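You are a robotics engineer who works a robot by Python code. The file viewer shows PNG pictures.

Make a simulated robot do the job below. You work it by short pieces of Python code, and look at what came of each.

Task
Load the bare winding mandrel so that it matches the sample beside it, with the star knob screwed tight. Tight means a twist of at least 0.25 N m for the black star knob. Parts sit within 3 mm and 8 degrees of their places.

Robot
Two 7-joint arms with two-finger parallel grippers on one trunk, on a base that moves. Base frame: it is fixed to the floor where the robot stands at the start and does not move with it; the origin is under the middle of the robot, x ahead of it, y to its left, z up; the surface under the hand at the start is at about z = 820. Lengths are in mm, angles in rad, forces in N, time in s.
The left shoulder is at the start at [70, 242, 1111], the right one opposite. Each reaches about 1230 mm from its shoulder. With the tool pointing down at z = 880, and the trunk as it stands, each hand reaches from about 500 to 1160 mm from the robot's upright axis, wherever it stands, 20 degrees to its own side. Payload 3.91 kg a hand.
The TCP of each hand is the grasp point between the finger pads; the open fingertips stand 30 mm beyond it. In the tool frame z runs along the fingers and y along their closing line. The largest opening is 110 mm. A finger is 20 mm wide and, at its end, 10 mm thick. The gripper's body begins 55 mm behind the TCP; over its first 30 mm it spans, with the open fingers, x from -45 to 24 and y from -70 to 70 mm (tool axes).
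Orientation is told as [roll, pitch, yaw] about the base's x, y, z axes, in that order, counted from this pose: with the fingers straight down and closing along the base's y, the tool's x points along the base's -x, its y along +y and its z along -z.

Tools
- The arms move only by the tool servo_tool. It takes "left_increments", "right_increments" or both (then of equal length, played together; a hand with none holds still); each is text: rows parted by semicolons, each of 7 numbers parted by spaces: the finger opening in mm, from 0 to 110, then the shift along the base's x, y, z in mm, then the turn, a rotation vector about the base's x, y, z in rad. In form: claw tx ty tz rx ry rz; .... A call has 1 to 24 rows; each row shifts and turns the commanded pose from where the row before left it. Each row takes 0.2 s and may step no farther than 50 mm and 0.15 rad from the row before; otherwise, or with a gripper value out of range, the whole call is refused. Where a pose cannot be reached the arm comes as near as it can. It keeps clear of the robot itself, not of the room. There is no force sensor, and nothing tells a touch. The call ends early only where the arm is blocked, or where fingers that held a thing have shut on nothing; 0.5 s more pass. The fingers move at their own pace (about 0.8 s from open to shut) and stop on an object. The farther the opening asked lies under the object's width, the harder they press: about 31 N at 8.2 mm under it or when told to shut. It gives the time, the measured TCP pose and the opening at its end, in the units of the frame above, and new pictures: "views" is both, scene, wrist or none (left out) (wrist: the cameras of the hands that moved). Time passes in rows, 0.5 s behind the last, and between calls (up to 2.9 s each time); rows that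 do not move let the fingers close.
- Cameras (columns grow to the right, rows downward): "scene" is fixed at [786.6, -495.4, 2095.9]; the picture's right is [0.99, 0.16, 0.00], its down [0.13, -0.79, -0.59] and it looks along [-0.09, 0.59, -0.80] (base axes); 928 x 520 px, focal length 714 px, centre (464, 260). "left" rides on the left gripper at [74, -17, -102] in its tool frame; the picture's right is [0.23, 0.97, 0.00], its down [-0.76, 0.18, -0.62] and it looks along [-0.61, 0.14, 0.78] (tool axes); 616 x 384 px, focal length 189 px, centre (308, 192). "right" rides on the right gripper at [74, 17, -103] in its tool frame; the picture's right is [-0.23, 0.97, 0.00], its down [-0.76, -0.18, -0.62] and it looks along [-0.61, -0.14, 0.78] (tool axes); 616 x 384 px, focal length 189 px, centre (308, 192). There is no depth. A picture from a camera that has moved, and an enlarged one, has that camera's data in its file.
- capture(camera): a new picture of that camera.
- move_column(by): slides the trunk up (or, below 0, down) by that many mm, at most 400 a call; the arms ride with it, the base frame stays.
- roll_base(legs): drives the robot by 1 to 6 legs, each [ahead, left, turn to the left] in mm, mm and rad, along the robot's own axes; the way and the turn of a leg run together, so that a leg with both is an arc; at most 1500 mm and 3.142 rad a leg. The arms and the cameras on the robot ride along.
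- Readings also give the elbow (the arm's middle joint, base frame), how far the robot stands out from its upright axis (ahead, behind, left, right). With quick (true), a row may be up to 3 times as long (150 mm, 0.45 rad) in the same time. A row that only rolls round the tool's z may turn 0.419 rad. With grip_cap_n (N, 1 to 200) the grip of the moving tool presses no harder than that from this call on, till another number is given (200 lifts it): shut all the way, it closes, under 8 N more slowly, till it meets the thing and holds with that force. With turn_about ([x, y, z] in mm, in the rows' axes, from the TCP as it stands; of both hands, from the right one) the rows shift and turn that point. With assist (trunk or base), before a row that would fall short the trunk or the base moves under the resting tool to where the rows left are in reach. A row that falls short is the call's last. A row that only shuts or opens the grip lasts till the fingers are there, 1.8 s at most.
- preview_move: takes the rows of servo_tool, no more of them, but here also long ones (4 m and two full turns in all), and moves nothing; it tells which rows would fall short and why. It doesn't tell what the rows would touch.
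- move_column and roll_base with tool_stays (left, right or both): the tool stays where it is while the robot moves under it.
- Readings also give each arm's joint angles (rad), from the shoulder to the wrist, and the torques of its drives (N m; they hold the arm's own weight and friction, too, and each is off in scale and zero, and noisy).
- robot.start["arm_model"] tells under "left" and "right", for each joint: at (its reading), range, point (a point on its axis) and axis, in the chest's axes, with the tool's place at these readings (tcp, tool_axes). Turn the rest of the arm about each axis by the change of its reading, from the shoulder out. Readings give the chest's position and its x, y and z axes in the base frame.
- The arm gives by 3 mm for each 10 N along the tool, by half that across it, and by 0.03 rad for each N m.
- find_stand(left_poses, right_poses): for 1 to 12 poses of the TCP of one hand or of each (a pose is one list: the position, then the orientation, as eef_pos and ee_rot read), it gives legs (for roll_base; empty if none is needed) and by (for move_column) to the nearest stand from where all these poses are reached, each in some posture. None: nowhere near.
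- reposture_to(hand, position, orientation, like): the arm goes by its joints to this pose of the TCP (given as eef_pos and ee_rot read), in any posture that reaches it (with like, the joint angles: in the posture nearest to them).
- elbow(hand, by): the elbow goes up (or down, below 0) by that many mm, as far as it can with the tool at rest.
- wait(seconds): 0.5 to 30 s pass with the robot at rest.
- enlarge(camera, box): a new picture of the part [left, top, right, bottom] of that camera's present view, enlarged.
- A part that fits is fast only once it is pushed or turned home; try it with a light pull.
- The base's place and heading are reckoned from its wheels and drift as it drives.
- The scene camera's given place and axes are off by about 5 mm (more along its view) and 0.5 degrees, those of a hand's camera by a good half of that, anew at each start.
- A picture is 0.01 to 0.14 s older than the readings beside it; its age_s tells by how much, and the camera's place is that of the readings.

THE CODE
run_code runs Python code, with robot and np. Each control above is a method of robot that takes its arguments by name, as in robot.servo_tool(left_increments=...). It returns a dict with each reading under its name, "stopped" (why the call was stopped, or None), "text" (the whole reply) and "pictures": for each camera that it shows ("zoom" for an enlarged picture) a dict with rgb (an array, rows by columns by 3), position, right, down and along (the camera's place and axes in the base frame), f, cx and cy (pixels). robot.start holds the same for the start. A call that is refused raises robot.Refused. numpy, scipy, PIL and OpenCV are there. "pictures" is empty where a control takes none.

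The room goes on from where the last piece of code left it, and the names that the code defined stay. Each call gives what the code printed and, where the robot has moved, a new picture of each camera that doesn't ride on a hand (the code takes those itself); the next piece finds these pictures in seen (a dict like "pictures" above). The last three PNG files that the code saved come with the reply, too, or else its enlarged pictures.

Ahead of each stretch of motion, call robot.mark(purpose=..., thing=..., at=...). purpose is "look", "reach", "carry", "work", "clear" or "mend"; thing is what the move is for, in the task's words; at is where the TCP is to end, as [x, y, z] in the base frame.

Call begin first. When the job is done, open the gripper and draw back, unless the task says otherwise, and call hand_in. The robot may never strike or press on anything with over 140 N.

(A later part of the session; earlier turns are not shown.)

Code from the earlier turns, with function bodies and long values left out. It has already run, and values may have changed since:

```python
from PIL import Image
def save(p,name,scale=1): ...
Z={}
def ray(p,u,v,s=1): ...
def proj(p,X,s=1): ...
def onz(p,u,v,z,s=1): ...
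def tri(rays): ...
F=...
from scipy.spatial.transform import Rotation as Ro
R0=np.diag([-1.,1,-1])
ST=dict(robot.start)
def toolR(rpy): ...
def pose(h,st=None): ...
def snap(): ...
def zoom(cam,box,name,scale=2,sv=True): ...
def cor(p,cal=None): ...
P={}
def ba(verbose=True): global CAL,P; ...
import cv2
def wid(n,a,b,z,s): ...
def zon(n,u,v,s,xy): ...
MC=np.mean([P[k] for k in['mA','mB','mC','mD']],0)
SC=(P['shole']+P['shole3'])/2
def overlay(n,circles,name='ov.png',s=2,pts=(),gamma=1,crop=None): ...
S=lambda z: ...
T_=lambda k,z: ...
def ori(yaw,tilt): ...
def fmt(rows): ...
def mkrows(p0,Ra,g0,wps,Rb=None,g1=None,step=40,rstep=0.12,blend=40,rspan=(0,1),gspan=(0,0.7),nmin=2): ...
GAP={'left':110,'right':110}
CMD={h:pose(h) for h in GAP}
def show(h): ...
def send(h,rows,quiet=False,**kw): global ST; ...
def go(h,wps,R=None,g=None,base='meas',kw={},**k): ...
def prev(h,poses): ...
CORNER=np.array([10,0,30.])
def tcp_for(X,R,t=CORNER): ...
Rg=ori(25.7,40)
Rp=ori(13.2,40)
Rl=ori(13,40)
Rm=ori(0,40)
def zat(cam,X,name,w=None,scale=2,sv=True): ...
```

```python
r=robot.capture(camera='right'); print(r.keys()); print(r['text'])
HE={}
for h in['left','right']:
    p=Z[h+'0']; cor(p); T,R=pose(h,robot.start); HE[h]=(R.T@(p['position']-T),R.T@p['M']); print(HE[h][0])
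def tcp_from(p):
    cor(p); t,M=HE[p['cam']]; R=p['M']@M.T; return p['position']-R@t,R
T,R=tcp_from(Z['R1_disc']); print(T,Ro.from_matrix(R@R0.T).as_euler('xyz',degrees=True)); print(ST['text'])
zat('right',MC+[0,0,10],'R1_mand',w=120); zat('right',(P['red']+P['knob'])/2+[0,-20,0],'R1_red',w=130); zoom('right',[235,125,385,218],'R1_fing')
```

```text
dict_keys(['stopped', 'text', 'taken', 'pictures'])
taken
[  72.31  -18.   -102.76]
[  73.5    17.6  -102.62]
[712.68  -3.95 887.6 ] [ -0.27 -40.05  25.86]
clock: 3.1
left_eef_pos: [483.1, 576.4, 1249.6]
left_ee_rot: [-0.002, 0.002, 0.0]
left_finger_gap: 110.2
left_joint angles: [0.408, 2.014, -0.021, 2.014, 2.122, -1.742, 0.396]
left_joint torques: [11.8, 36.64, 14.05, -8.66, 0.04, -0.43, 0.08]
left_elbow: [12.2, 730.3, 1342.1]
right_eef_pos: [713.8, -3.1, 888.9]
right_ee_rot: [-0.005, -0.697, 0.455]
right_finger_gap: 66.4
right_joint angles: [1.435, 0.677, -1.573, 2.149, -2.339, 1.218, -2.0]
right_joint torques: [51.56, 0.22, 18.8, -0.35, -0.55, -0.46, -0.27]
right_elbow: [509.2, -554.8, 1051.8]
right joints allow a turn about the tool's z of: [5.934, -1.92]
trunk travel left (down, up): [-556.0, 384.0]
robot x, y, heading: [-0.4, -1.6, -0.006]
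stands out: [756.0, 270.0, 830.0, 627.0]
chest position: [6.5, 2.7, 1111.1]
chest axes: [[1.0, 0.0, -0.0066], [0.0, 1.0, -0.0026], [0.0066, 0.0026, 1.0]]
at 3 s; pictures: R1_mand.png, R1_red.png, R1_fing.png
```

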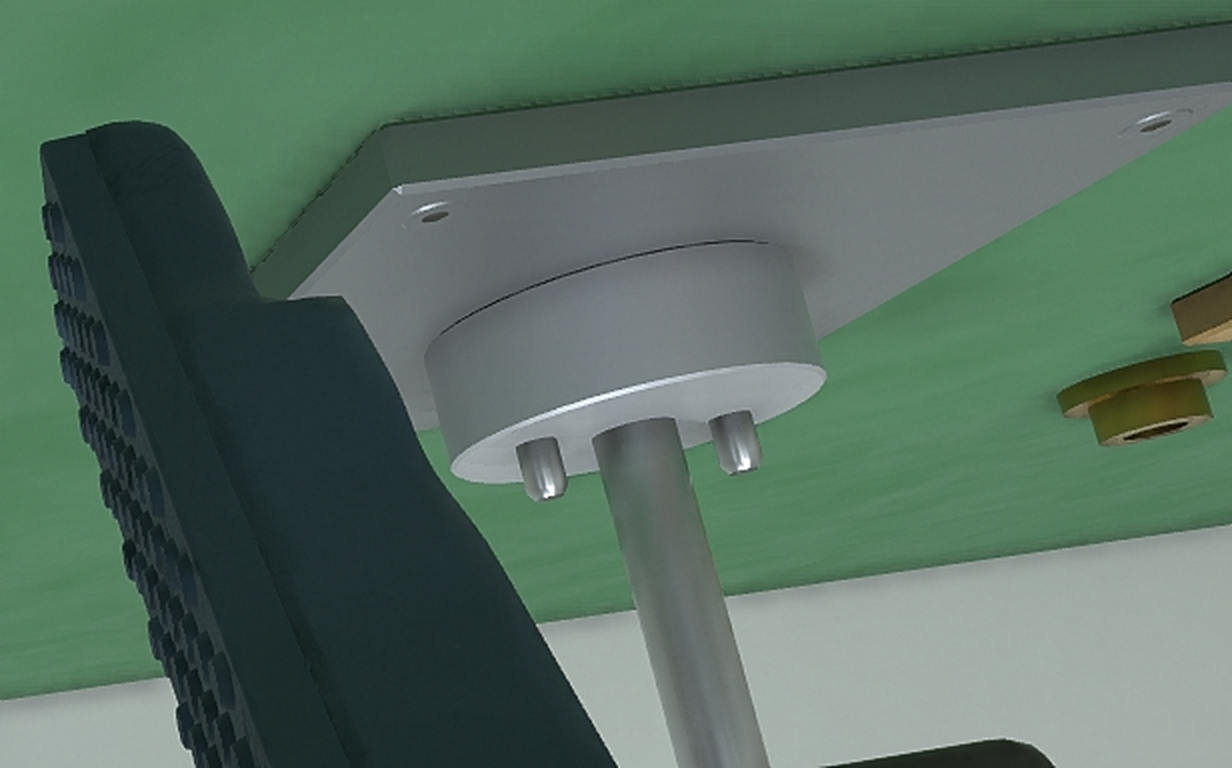

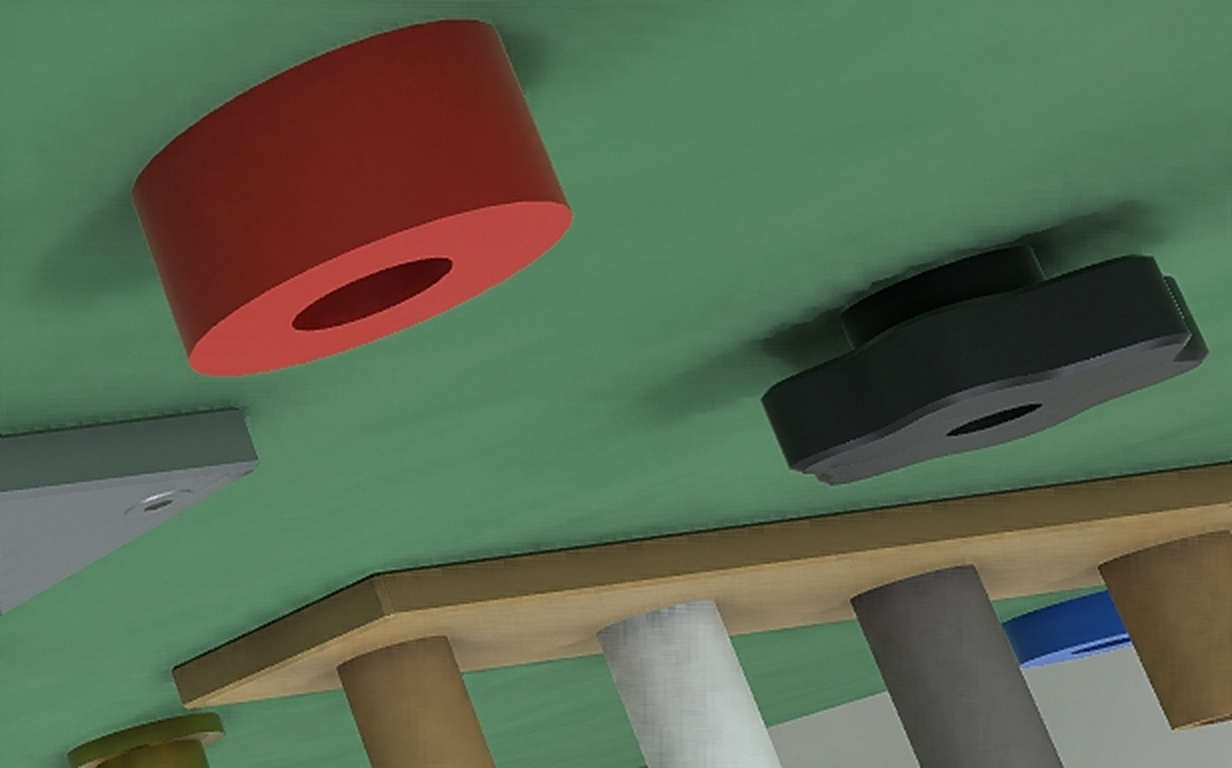

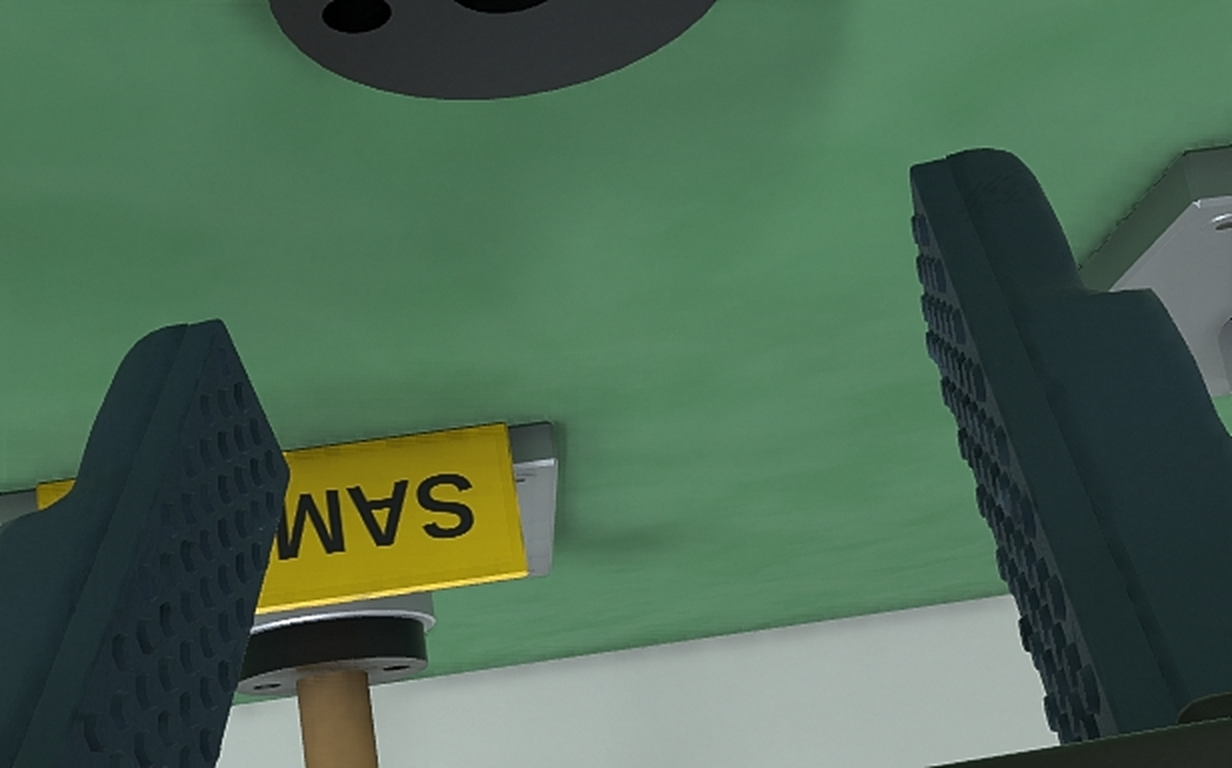

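```python
F['disc']+=[('R1_disc',608,360,2)];F['dh1']+=[('R1_disc',835,306,2)];F['dh2']+=[('R1_disc',388,413,2)]
F['mB']+=[('R1_mand',435,216,2)];F['mA']+=[('R1_mand',1156,125,2),('R1_red',158,504,2)]
F['mpin']+=[('R1_mand',548,497,2)];F['brass']+=[('R1_mand',1156,430,2)]
F['red']+=[('R1_red',372,294,2)];F['knob']+=[('R1_red',994,420,2)]
F['spin2']=[('sample2',636,626,1.5),('R_sample',543,471,2),('R1_fing',267,686,2)]
TOOLOBS=[]
ba()
p=cor('R1_fing')
for lab,(T,R) in dict(read=pose('right'),cam=tcp_from(Z['R1_fing'])).items():
    print(lab)
    for (u,v),y in [((911,165),33.2),((220,320),-33.2),((290,470),-33.2)]:
        o,d=ray(p,u,v,2); o=R.T@(o-T); d=R.T@d; print(o+d*(30-o[2])/d[2])
    for (u,v),y in [((945,259),33.2),((848,320),33.2),((1080,669),-33.2)]:
        o,d=ray(cor('S1_disc'),u,v,2); o=R.T@(o-T); d=R.T@d; print(' s',o+d*(30-o[2])/d[2])
    for a,b in [((911,165),(848,320)),((290,470),(1080,669))]:
        X,e=tri([ray(p,*a,2),ray(cor('S1_disc'),*b,2)]); print(' tri',R.T@(X-T),e)
```

```text
scene [-0.13  2.48 -2.14] [ 0.06  0.02 -0.37]
left [-0.02 -0.07 -0.16] [ 0.08 -0.09  0.  ]
right [ 0.2  -0.47 -0.85] [-0.11  0.07  0.52]
brown [833.99 392.92 909.7 ] [0.57 1.34 0.9 ]
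white [820.46 451.19 900.02] [0.6  1.35 0.91]
grey [806.79 509.9  886.64] [0.65 1.38 0.93]
short [793.29 567.94 868.17] [0.71 1.42 0.97]
blue [847.4  687.96 832.47] [0.82 1.6  1.1 ]
brass [912.41 431.92 833.91] [0.53 1.43 0.89]
knob [724.58 331.22 840.66] [0.65 1.36 0.96]
sknob [ 975.04    5.06 1043.39] [0.71 1.62 1.04]
spin [971.77  21.22 858.83] [0.88 1.59 1.18]
shole [914.12  43.75 829.65] [0.71 1.53 0.92]
spin2 [978.73  -9.92 859.2 ] [0.74 1.6  0.93]
shole2 [1013.26   66.78  829.67] [0.78 1.59 0.92]
shole3 [1036.29  -32.32  829.67] [0.89 1.68 0.92]
mA [767.49 234.87 829.69] [0.64 1.35 0.91]
mB [790.53 135.78 829.66] [0.67 1.4  0.92]
mC [889.69 158.9  829.68] [0.64 1.45 0.92]
mD [866.52 258.13 829.67] [0.62 1.44 0.92]
red [703.86 173.58 839.31] [0.75 1.34 0.97]
disc [727.87   0.77 829.11] [0.86 1.46 1.02]
dh1 [720.98  15.16 829.12] [0.85 1.45 1.02]
dh2 [734.8  -13.64 829.12] [0.86 1.48 1.02]
mpin [831.98 180.83 858.4 ] [0.61 1.4  0.93]
[(np.float64(0.33), 'brown', 'mid'), (np.float64(0.31), 'blue', 'far'), (np.float64(0.31), 'white', 'mid'), (np.float64(0.3), 'white', 'rack'), (np.float64(0.28), 'spin', 'R_sample'), (np.float64(0.28), 'spin', 'L_sample'), (np.float64(0.26), 'brown', 'rack'), (np.float64(0.26), 'grey', 'rack')] 0.12588072393368588
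read
[10.16 32.16 30.  ]
[  9.95 -35.42  30.  ]
[ -8.68 -35.19  30.  ]
 s [-10.25  31.71  30.  ]
 s [ 9.78 31.75 30.  ]
 s [-10.5  -36.02  30.  ]
 tri [10.02 32.09 30.4 ] [0.13 0.13]
 tri [ -9.61 -35.59  31.32] [0.15 0.15]
cam
[ 8.32 32.5  30.  ]
[  7.99 -35.13  30.  ]
[-10.63 -34.83  30.  ]
 s [-11.9   32.15  30.  ]
 s [ 8.16 32.16 30.  ]
 s [-12.43 -35.65  30.  ]
 tri [ 8.28 32.4  30.21] [0.13 0.13]
 tri [-11.54 -35.22  31.3 ] [0.15 0.15]
at 3 s; pictures: none, as the robot has not moved
```

```python
HE['right']=(HE['right'][0]-np.array([-1.8,-1.35,0.3]),HE['right'][1])
def tp(h): return tcp_from(zoom(h,None,'_tmp',sv=False))
def eul(R): return Ro.from_matrix(R@R0.T).as_euler('xyz',degrees=True)
def go(h,wps,R=None,g=None,kw={},extra=None,**k):
    T,Ra=tp(h)
    rows=mkrows(T,Ra,GAP[h],wps,R,g,**k)
    if extra is not None: rows=np.r_[rows,np.array(extra,float)]
    r=send(h,rows,**kw); T,Rn=tp(h); print('  cam-derived',T,eul(Rn),'err',T-np.array(wps[-1]),'read-cam',pose(h)[0]-T)
    return r
MC=np.mean([P[k] for k in['mA','mB','mC','mD']],0); print(MC)
d=P['dh1']-P['dh2']; print('disc ang',np.degrees(np.arctan2(-d[0],d[1]))); d=MC-P['mpin']; print('pin ang',np.degrees(np.arctan2(-d[0],d[1])))
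Rg=ori(25.7,40)
go('right',[tcp_for([P['disc'][0]-0.4,P['disc'][1]-0.2,821.0],Rg)],Rg,step=12)
T,R=tp('right'); print('corner',T+R@CORNER)
zoom('right',[235,115,385,208],'R2');
```

```text
[828.56 196.92 829.68]
disc ang 25.629790906208544
pin ang 12.016677463959713
t 4.3 right [715.9, -5.2, 850.9] [  0.29 -39.94  25.61] gap 66.4 stopped None
  q [1.386, 0.677, -1.595, 2.129, -2.4, 1.182, -1.991] tau [51.21, 1.21, 19.16, -0.19, -0.6, -0.66, -0.23] elbow [503.9, -550.2, 1034.4] chest [6.6, 2.7, 1111.1]
  meas-cmd [-2.94 -2.17  1.62] [0.01 0.02 0.08]
  cam-derived [719.14  -5.07 851.22] [  0.4  -40.17  25.4 ] err [ 2.15 -0.6   0.81] read-cam [-3.24 -0.13 -0.32]
corner [729.63   0.14 821.85]
at 4 s; pictures: scene, R2.png
```

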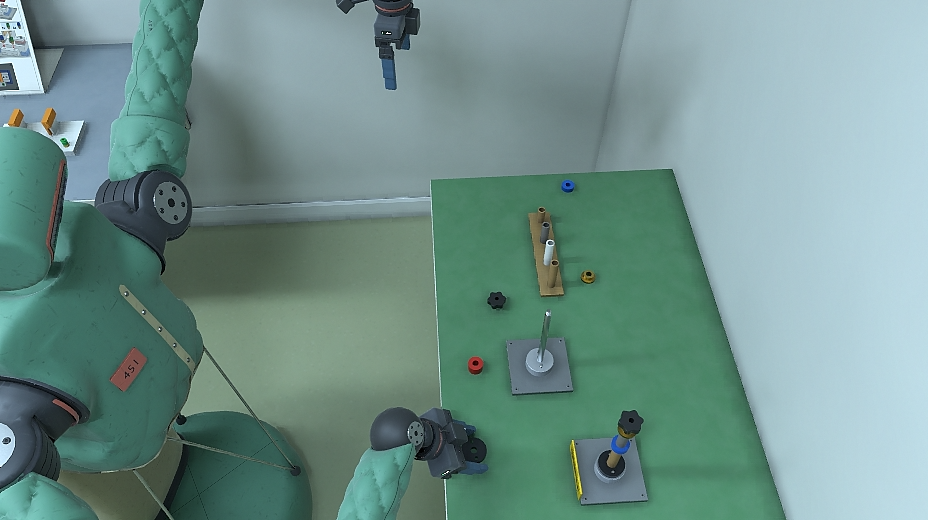

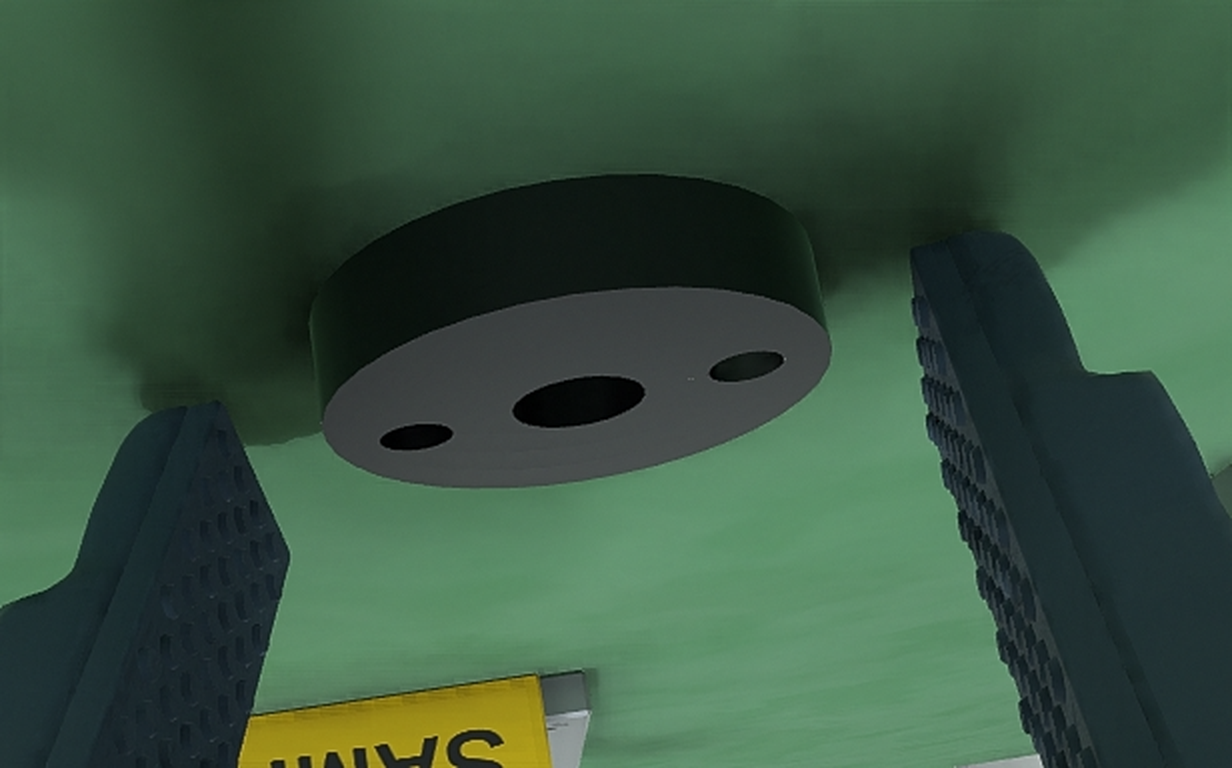

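```python
p=cor('R2')
for k,uv in dict(disc=(578.5,402),dh1=(747,366.5),dh2=(416.5,437)).items():
    o,d=ray(p,*uv,2); X=o+d*((P[k]-o)@d); print(k,X-P[k])
for i in range(3): print(tp('right')[0])
zat('scene',P['disc']+[0,0,10],'S2',sv=False)
T,R=tp('right'); T2,R2=pose('right')
cs=[np.array([x,y,30.]) for x in(-10,10) for y in(-33.7,33.7)]
overlay('S2',[(T2+R2@c,0.3) for c in cs],pts=[T+R@c for c in cs],s=4,crop=(1300,500,2500,1600),gamma=0.7)
```

```text
disc [0.4  0.1  1.11]
dh1 [0.45 0.08 1.19]
dh2 [0.34 0.29 1.07]
[719.14  -5.07 851.22]
[719.14  -5.07 851.22]
[719.14  -5.07 851.22]
at 4 s; pictures: ov.png
```

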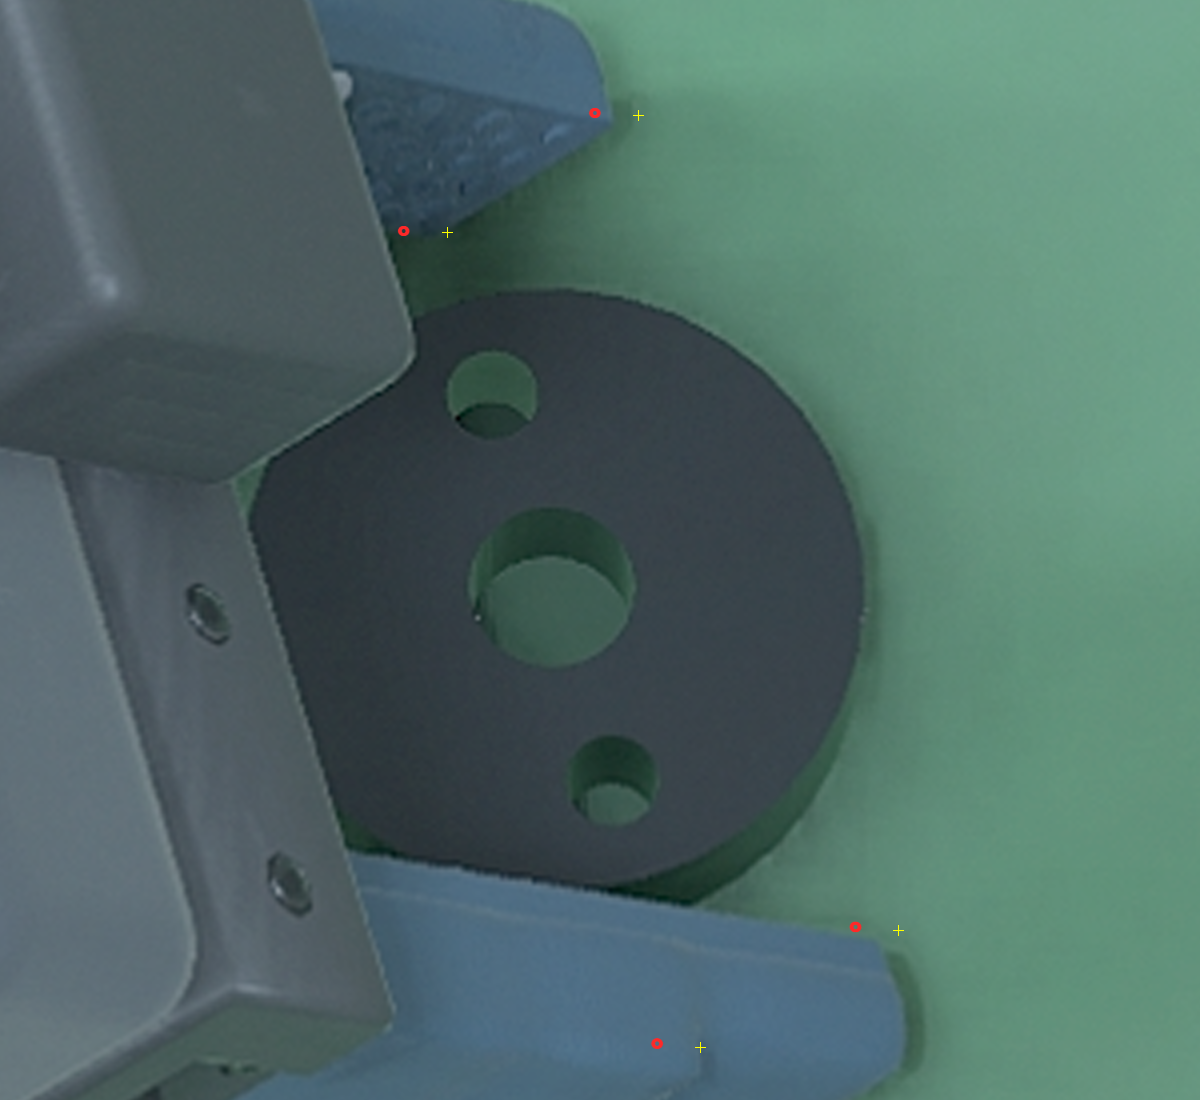

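```python
send('right',[[36,0,0,0,0,0,0]],grip_cap_n=20)
zoom('right',[235,115,385,208],'R3');zat('scene',P['disc']+[0,0,10],'S3');
```

```text
t 5.5 right [715.8, -5.0, 851.3] [  0.17 -39.82  25.73] gap 47.4 stopped None
  q [1.388, 0.677, -1.595, 2.128, -2.395, 1.182, -1.995] tau [50.8, 3.16, 17.6, -1.01, -0.48, -0.24, -0.32] elbow [503.9, -549.6, 1031.1] chest [6.4, 2.8, 1111.1]
  meas-cmd [-3.04 -1.97  2.02] [-0.12  0.09  0.12]
at 6 s; pictures: scene, R3.png, S3.png
```

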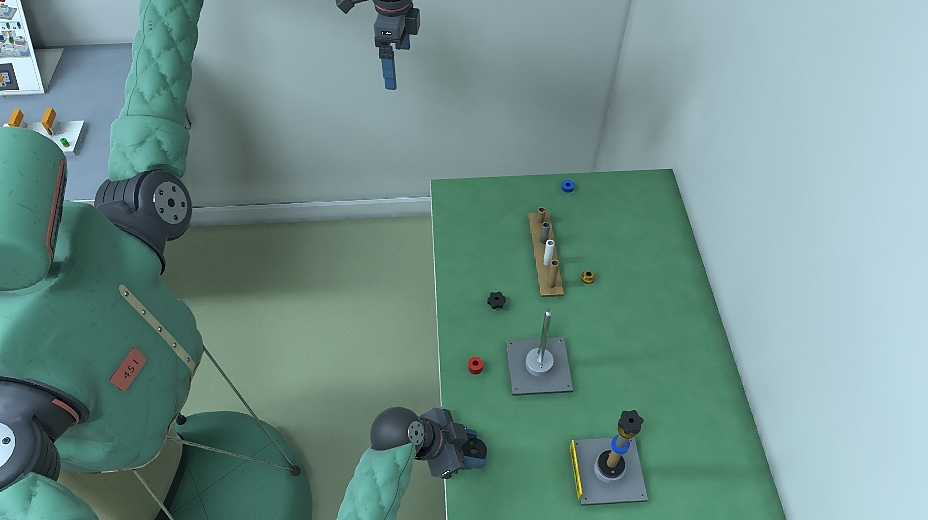

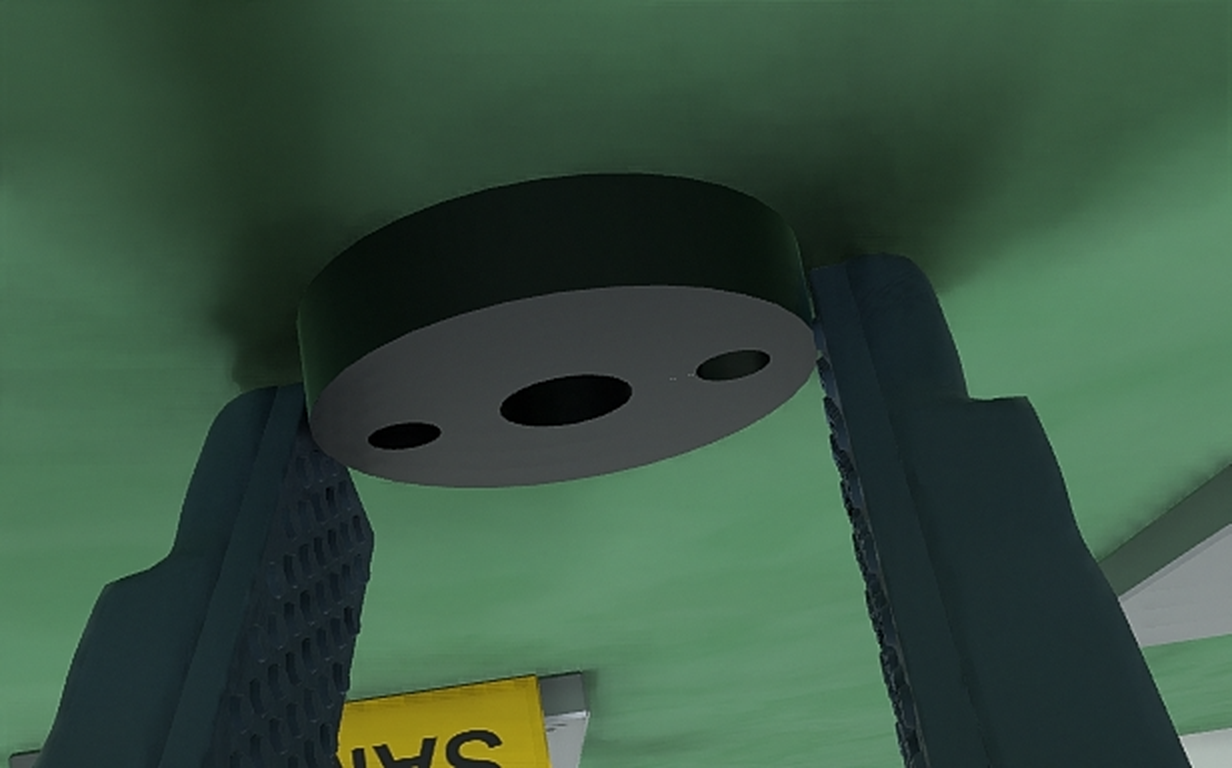

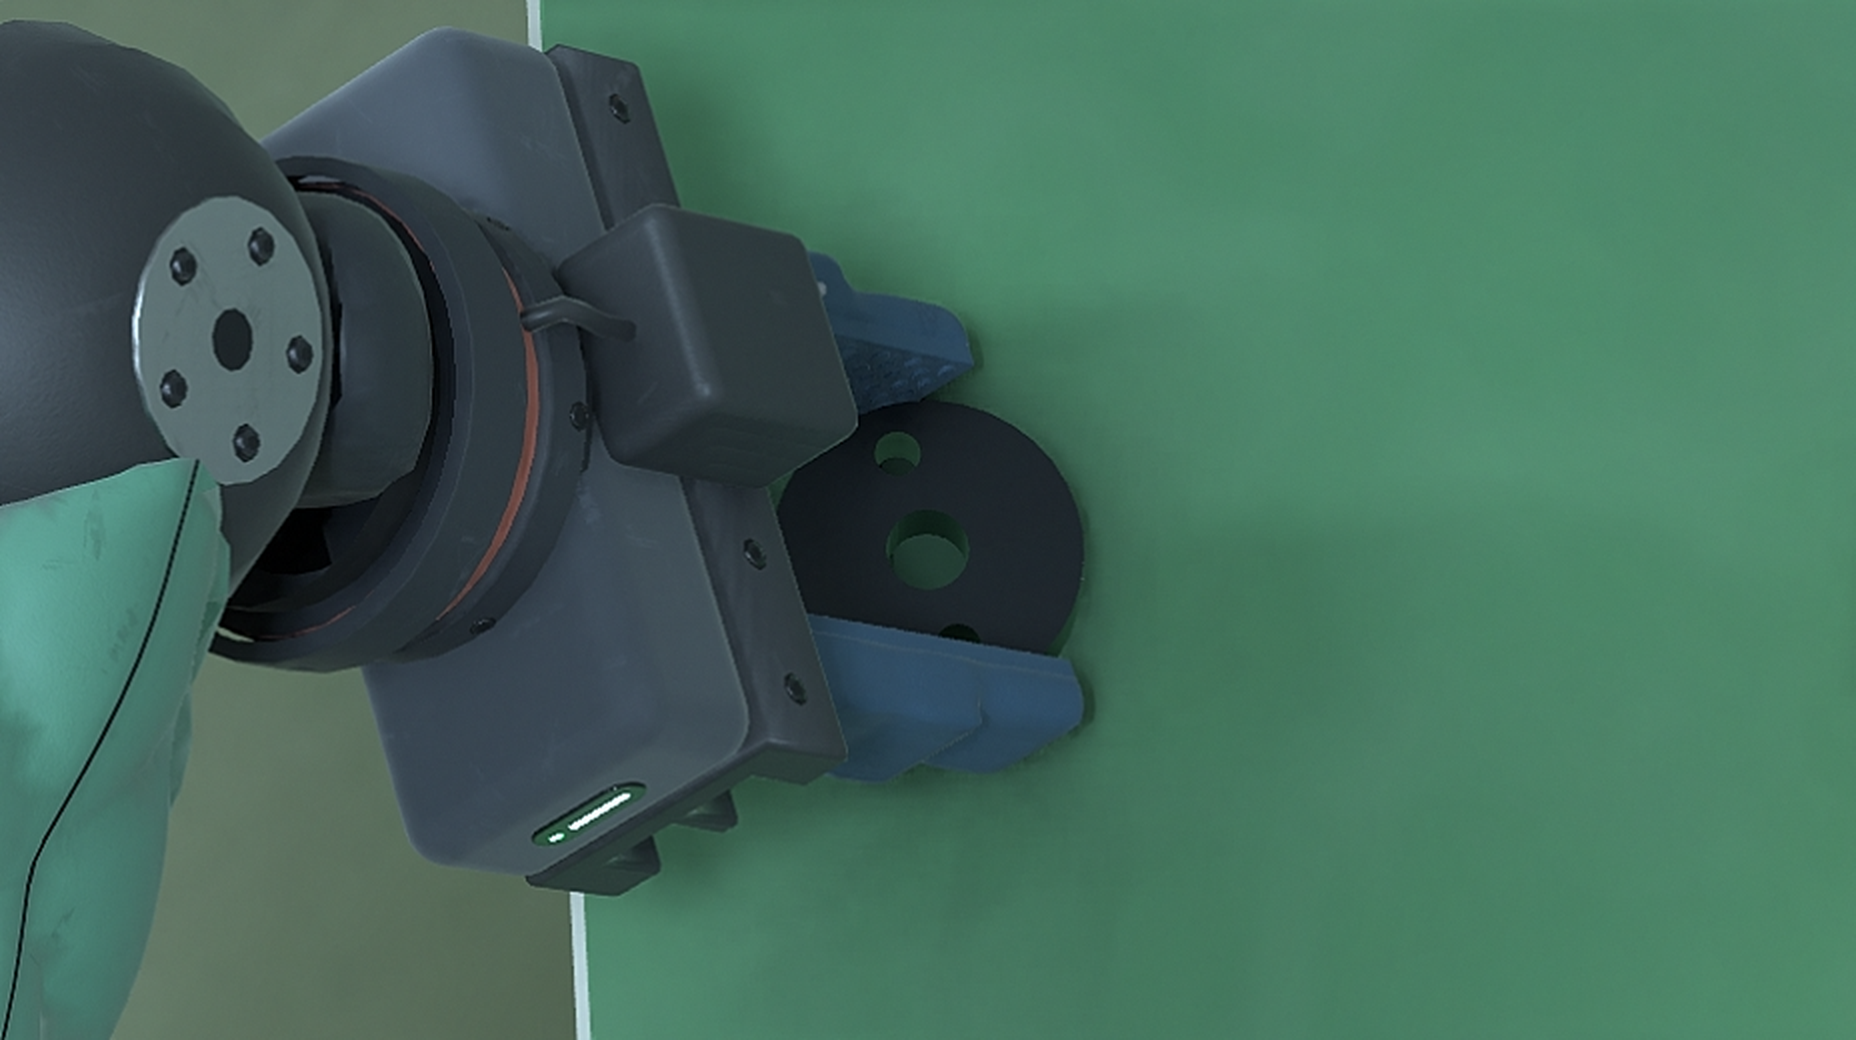

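```python
CMD['right']=(np.array([717,-4.7,850.3]),ori(25.7,40))
def go(h,wps,R=None,g=None,kw={},extra=None,**k):
    T,Ra=CMD[h]
    rows=mkrows(T,Ra,GAP[h],wps,R,g,**k)
    if extra is not None: rows=np.r_[rows,np.array(extra,float)]
    r=send(h,rows,**kw); T,Rn=tp(h); print('  cam-cmd ',T-CMD[h][0],np.degrees(Ro.from_matrix(Rn@CMD[h][1].T).as_rotvec()))
    return r
D0=onz(cor('S3'),928,549,P['disc'][2],2); print(D0)
T,R=CMD['right']; held=R.T@(D0-[0,0,10]-T); print(held)
STUD=zon('mand2',1034,54,2,MC)[0]; print(STUD)
Rp=ori(13.0,40)
tgt=tcp_for([MC[0],MC[1],STUD+6],Rp,held)
robot.mark(purpose='carry',thing='black drive disc onto the mandrel',at=tcp_for([MC[0],MC[1],849],Rp,held).tolist())
go('right',[T+[0,0,90],tgt+[-45,-90,22],tgt+[0,0,22],tgt],Rp,step=36,rspan=(0.1,0.9))
zoom('right',[235,115,385,208],'R4');zat('scene',[MC[0],MC[1],STUD-40],'S4');zoom('right',None,'R4w');
```

```text
[728.3   -0.07 829.11]
[10.71 -0.73 31.72]
1029.05
clock: 7.1
left_eef_pos: [484.0, 574.5, 1250.6]
left_ee_rot: [0.0, 0.002, 0.0]
left_finger_gap: 110.2
left_joint angles: [0.407, 2.016, -0.019, 2.016, 2.124, -1.742, 0.396]
left_joint torques: [10.3, 34.1, 14.68, -9.34, -0.18, -0.41, 0.05]
left_elbow: [12.2, 730.3, 1342.1]
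right_eef_pos: [727.6, 13.7, 965.9]
right_ee_rot: [0.005, -0.693, 0.388]
right_finger_gap: 36.3
right_joint angles: [1.529, 0.627, -1.515, 2.119, -2.217, 1.309, -1.967]
right_joint torques: [54.44, -1.83, 20.01, -2.38, -0.48, -0.38, -0.23]
right_elbow: [532.7, -528.2, 1096.5]
right joints allow a turn about the tool's z of: [5.76, -1.745]
trunk travel left (down, up): [-557.0, 383.0]
robot x, y, heading: [-0.4, -1.6, -0.006]
stands out: [761.0, 270.0, 830.0, 605.0]
chest position: [6.7, 2.6, 1110.8]
chest axes: [[1.0, -0.0001, -0.0068], [0.0001, 1.0, -0.0025], [0.0068, 0.0025, 1.0]]
stopped in row 5 (right hand): the held thing left the tool; the commanded pose is now the measured one
t 7.1 right [727.6, 13.7, 965.9] [  0.29 -39.71  22.23] gap 36.3 stopped stopped in row 5 (right hand): the held thing left the tool; the commanded pose is now the measured one
  q [1.529, 0.627, -1.515, 2.119, -2.217, 1.309, -1.967] tau [54.44, -1.83, 20.01, -2.38, -0.48, -0.38, -0.23] elbow [532.7, -528.2, 1096.5] chest [6.7, 2.6, 1110.8]
  meas-cmd [ -88.92 -181.19 -100.34] [0.12 0.35 9.41]
  cam-cmd  [ -89.58 -181.38  -99.55] [0.11 0.33 9.21]
at 7 s; pictures: scene, R4.png, S4.png, R4w.png
```

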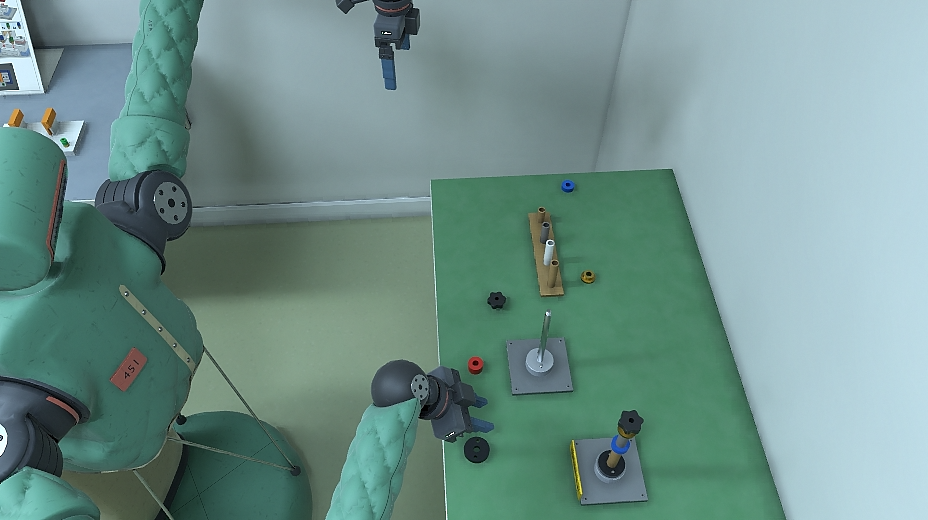

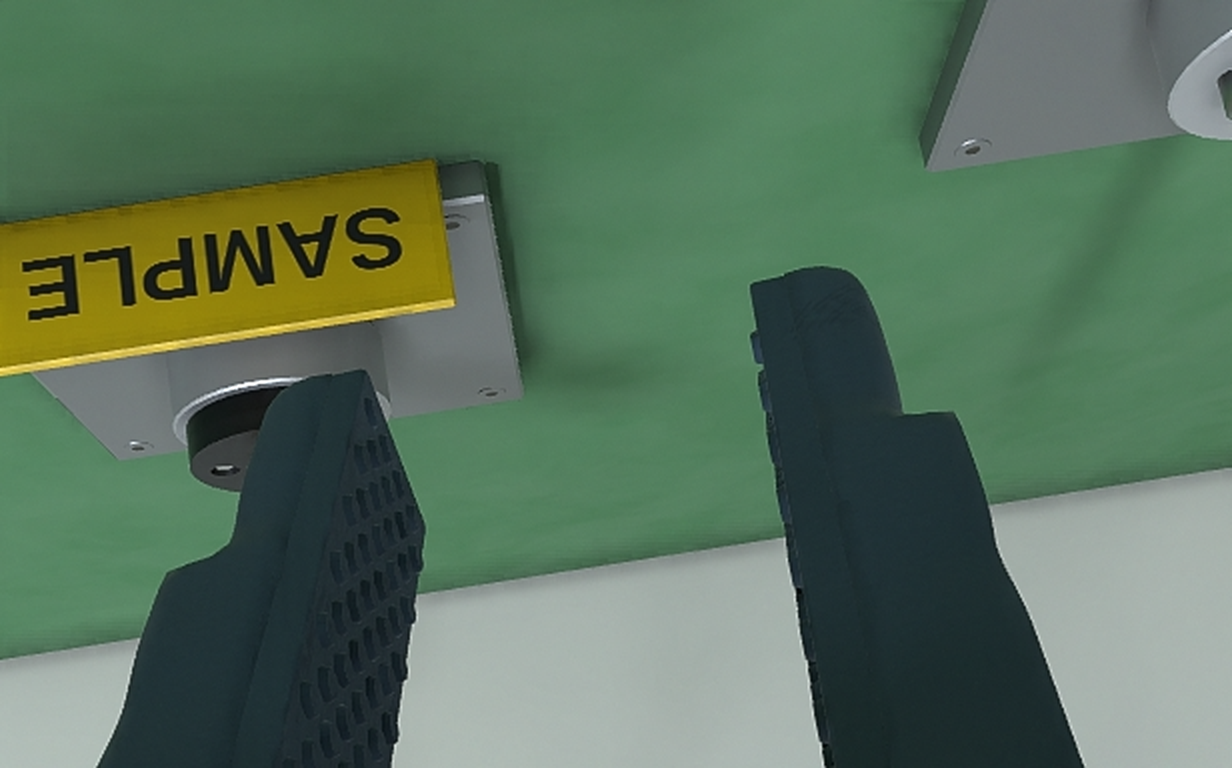

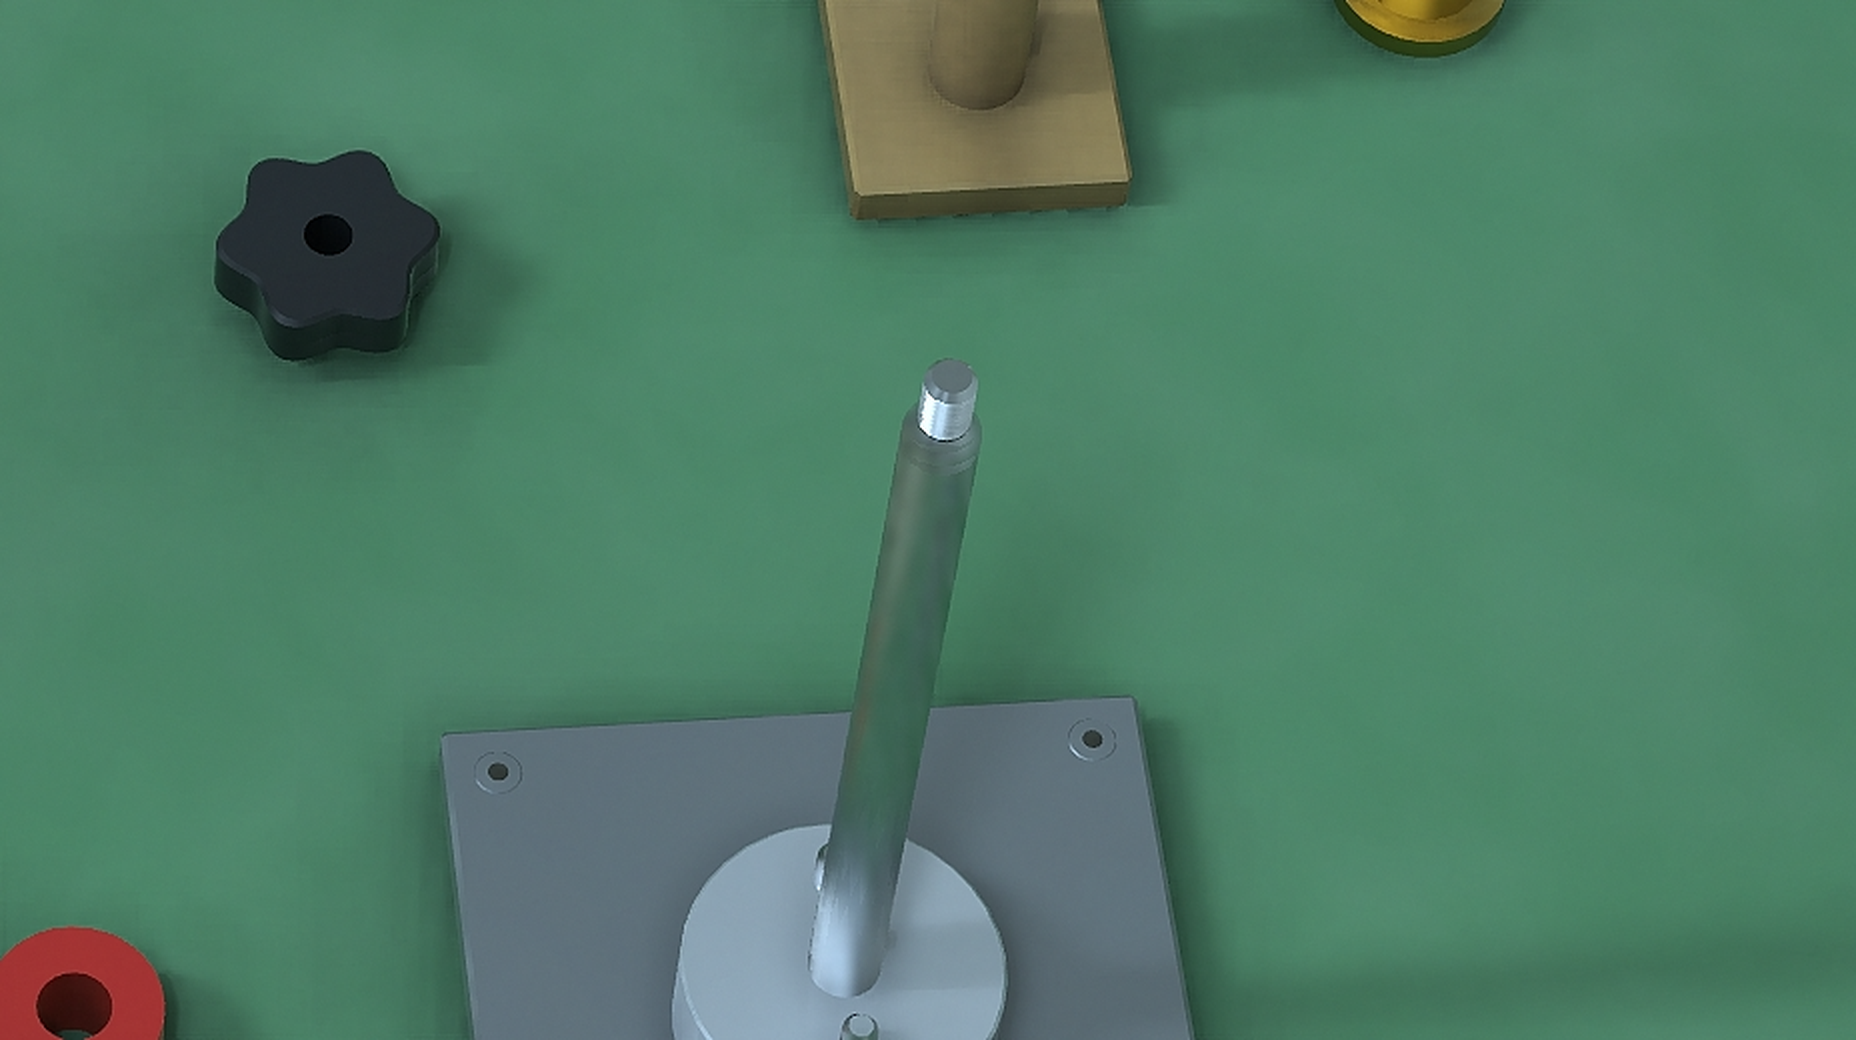

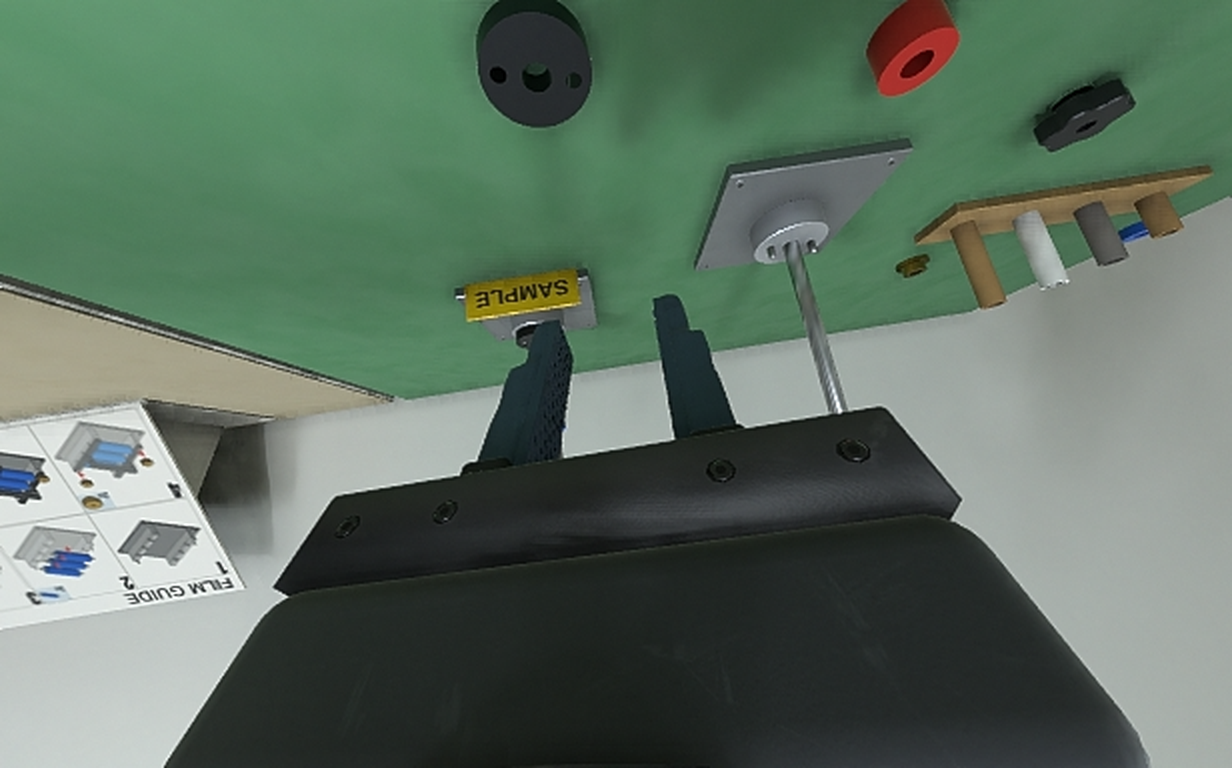

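```python
zat('scene',[734,2,829],'S5');zat('right',[734,2,829],'R5');zat('right',MC+[0,0,5],'R5_mand',w=130);
```

```text
at 7 s; pictures: S5.png, R5.png, R5_mand.png
```

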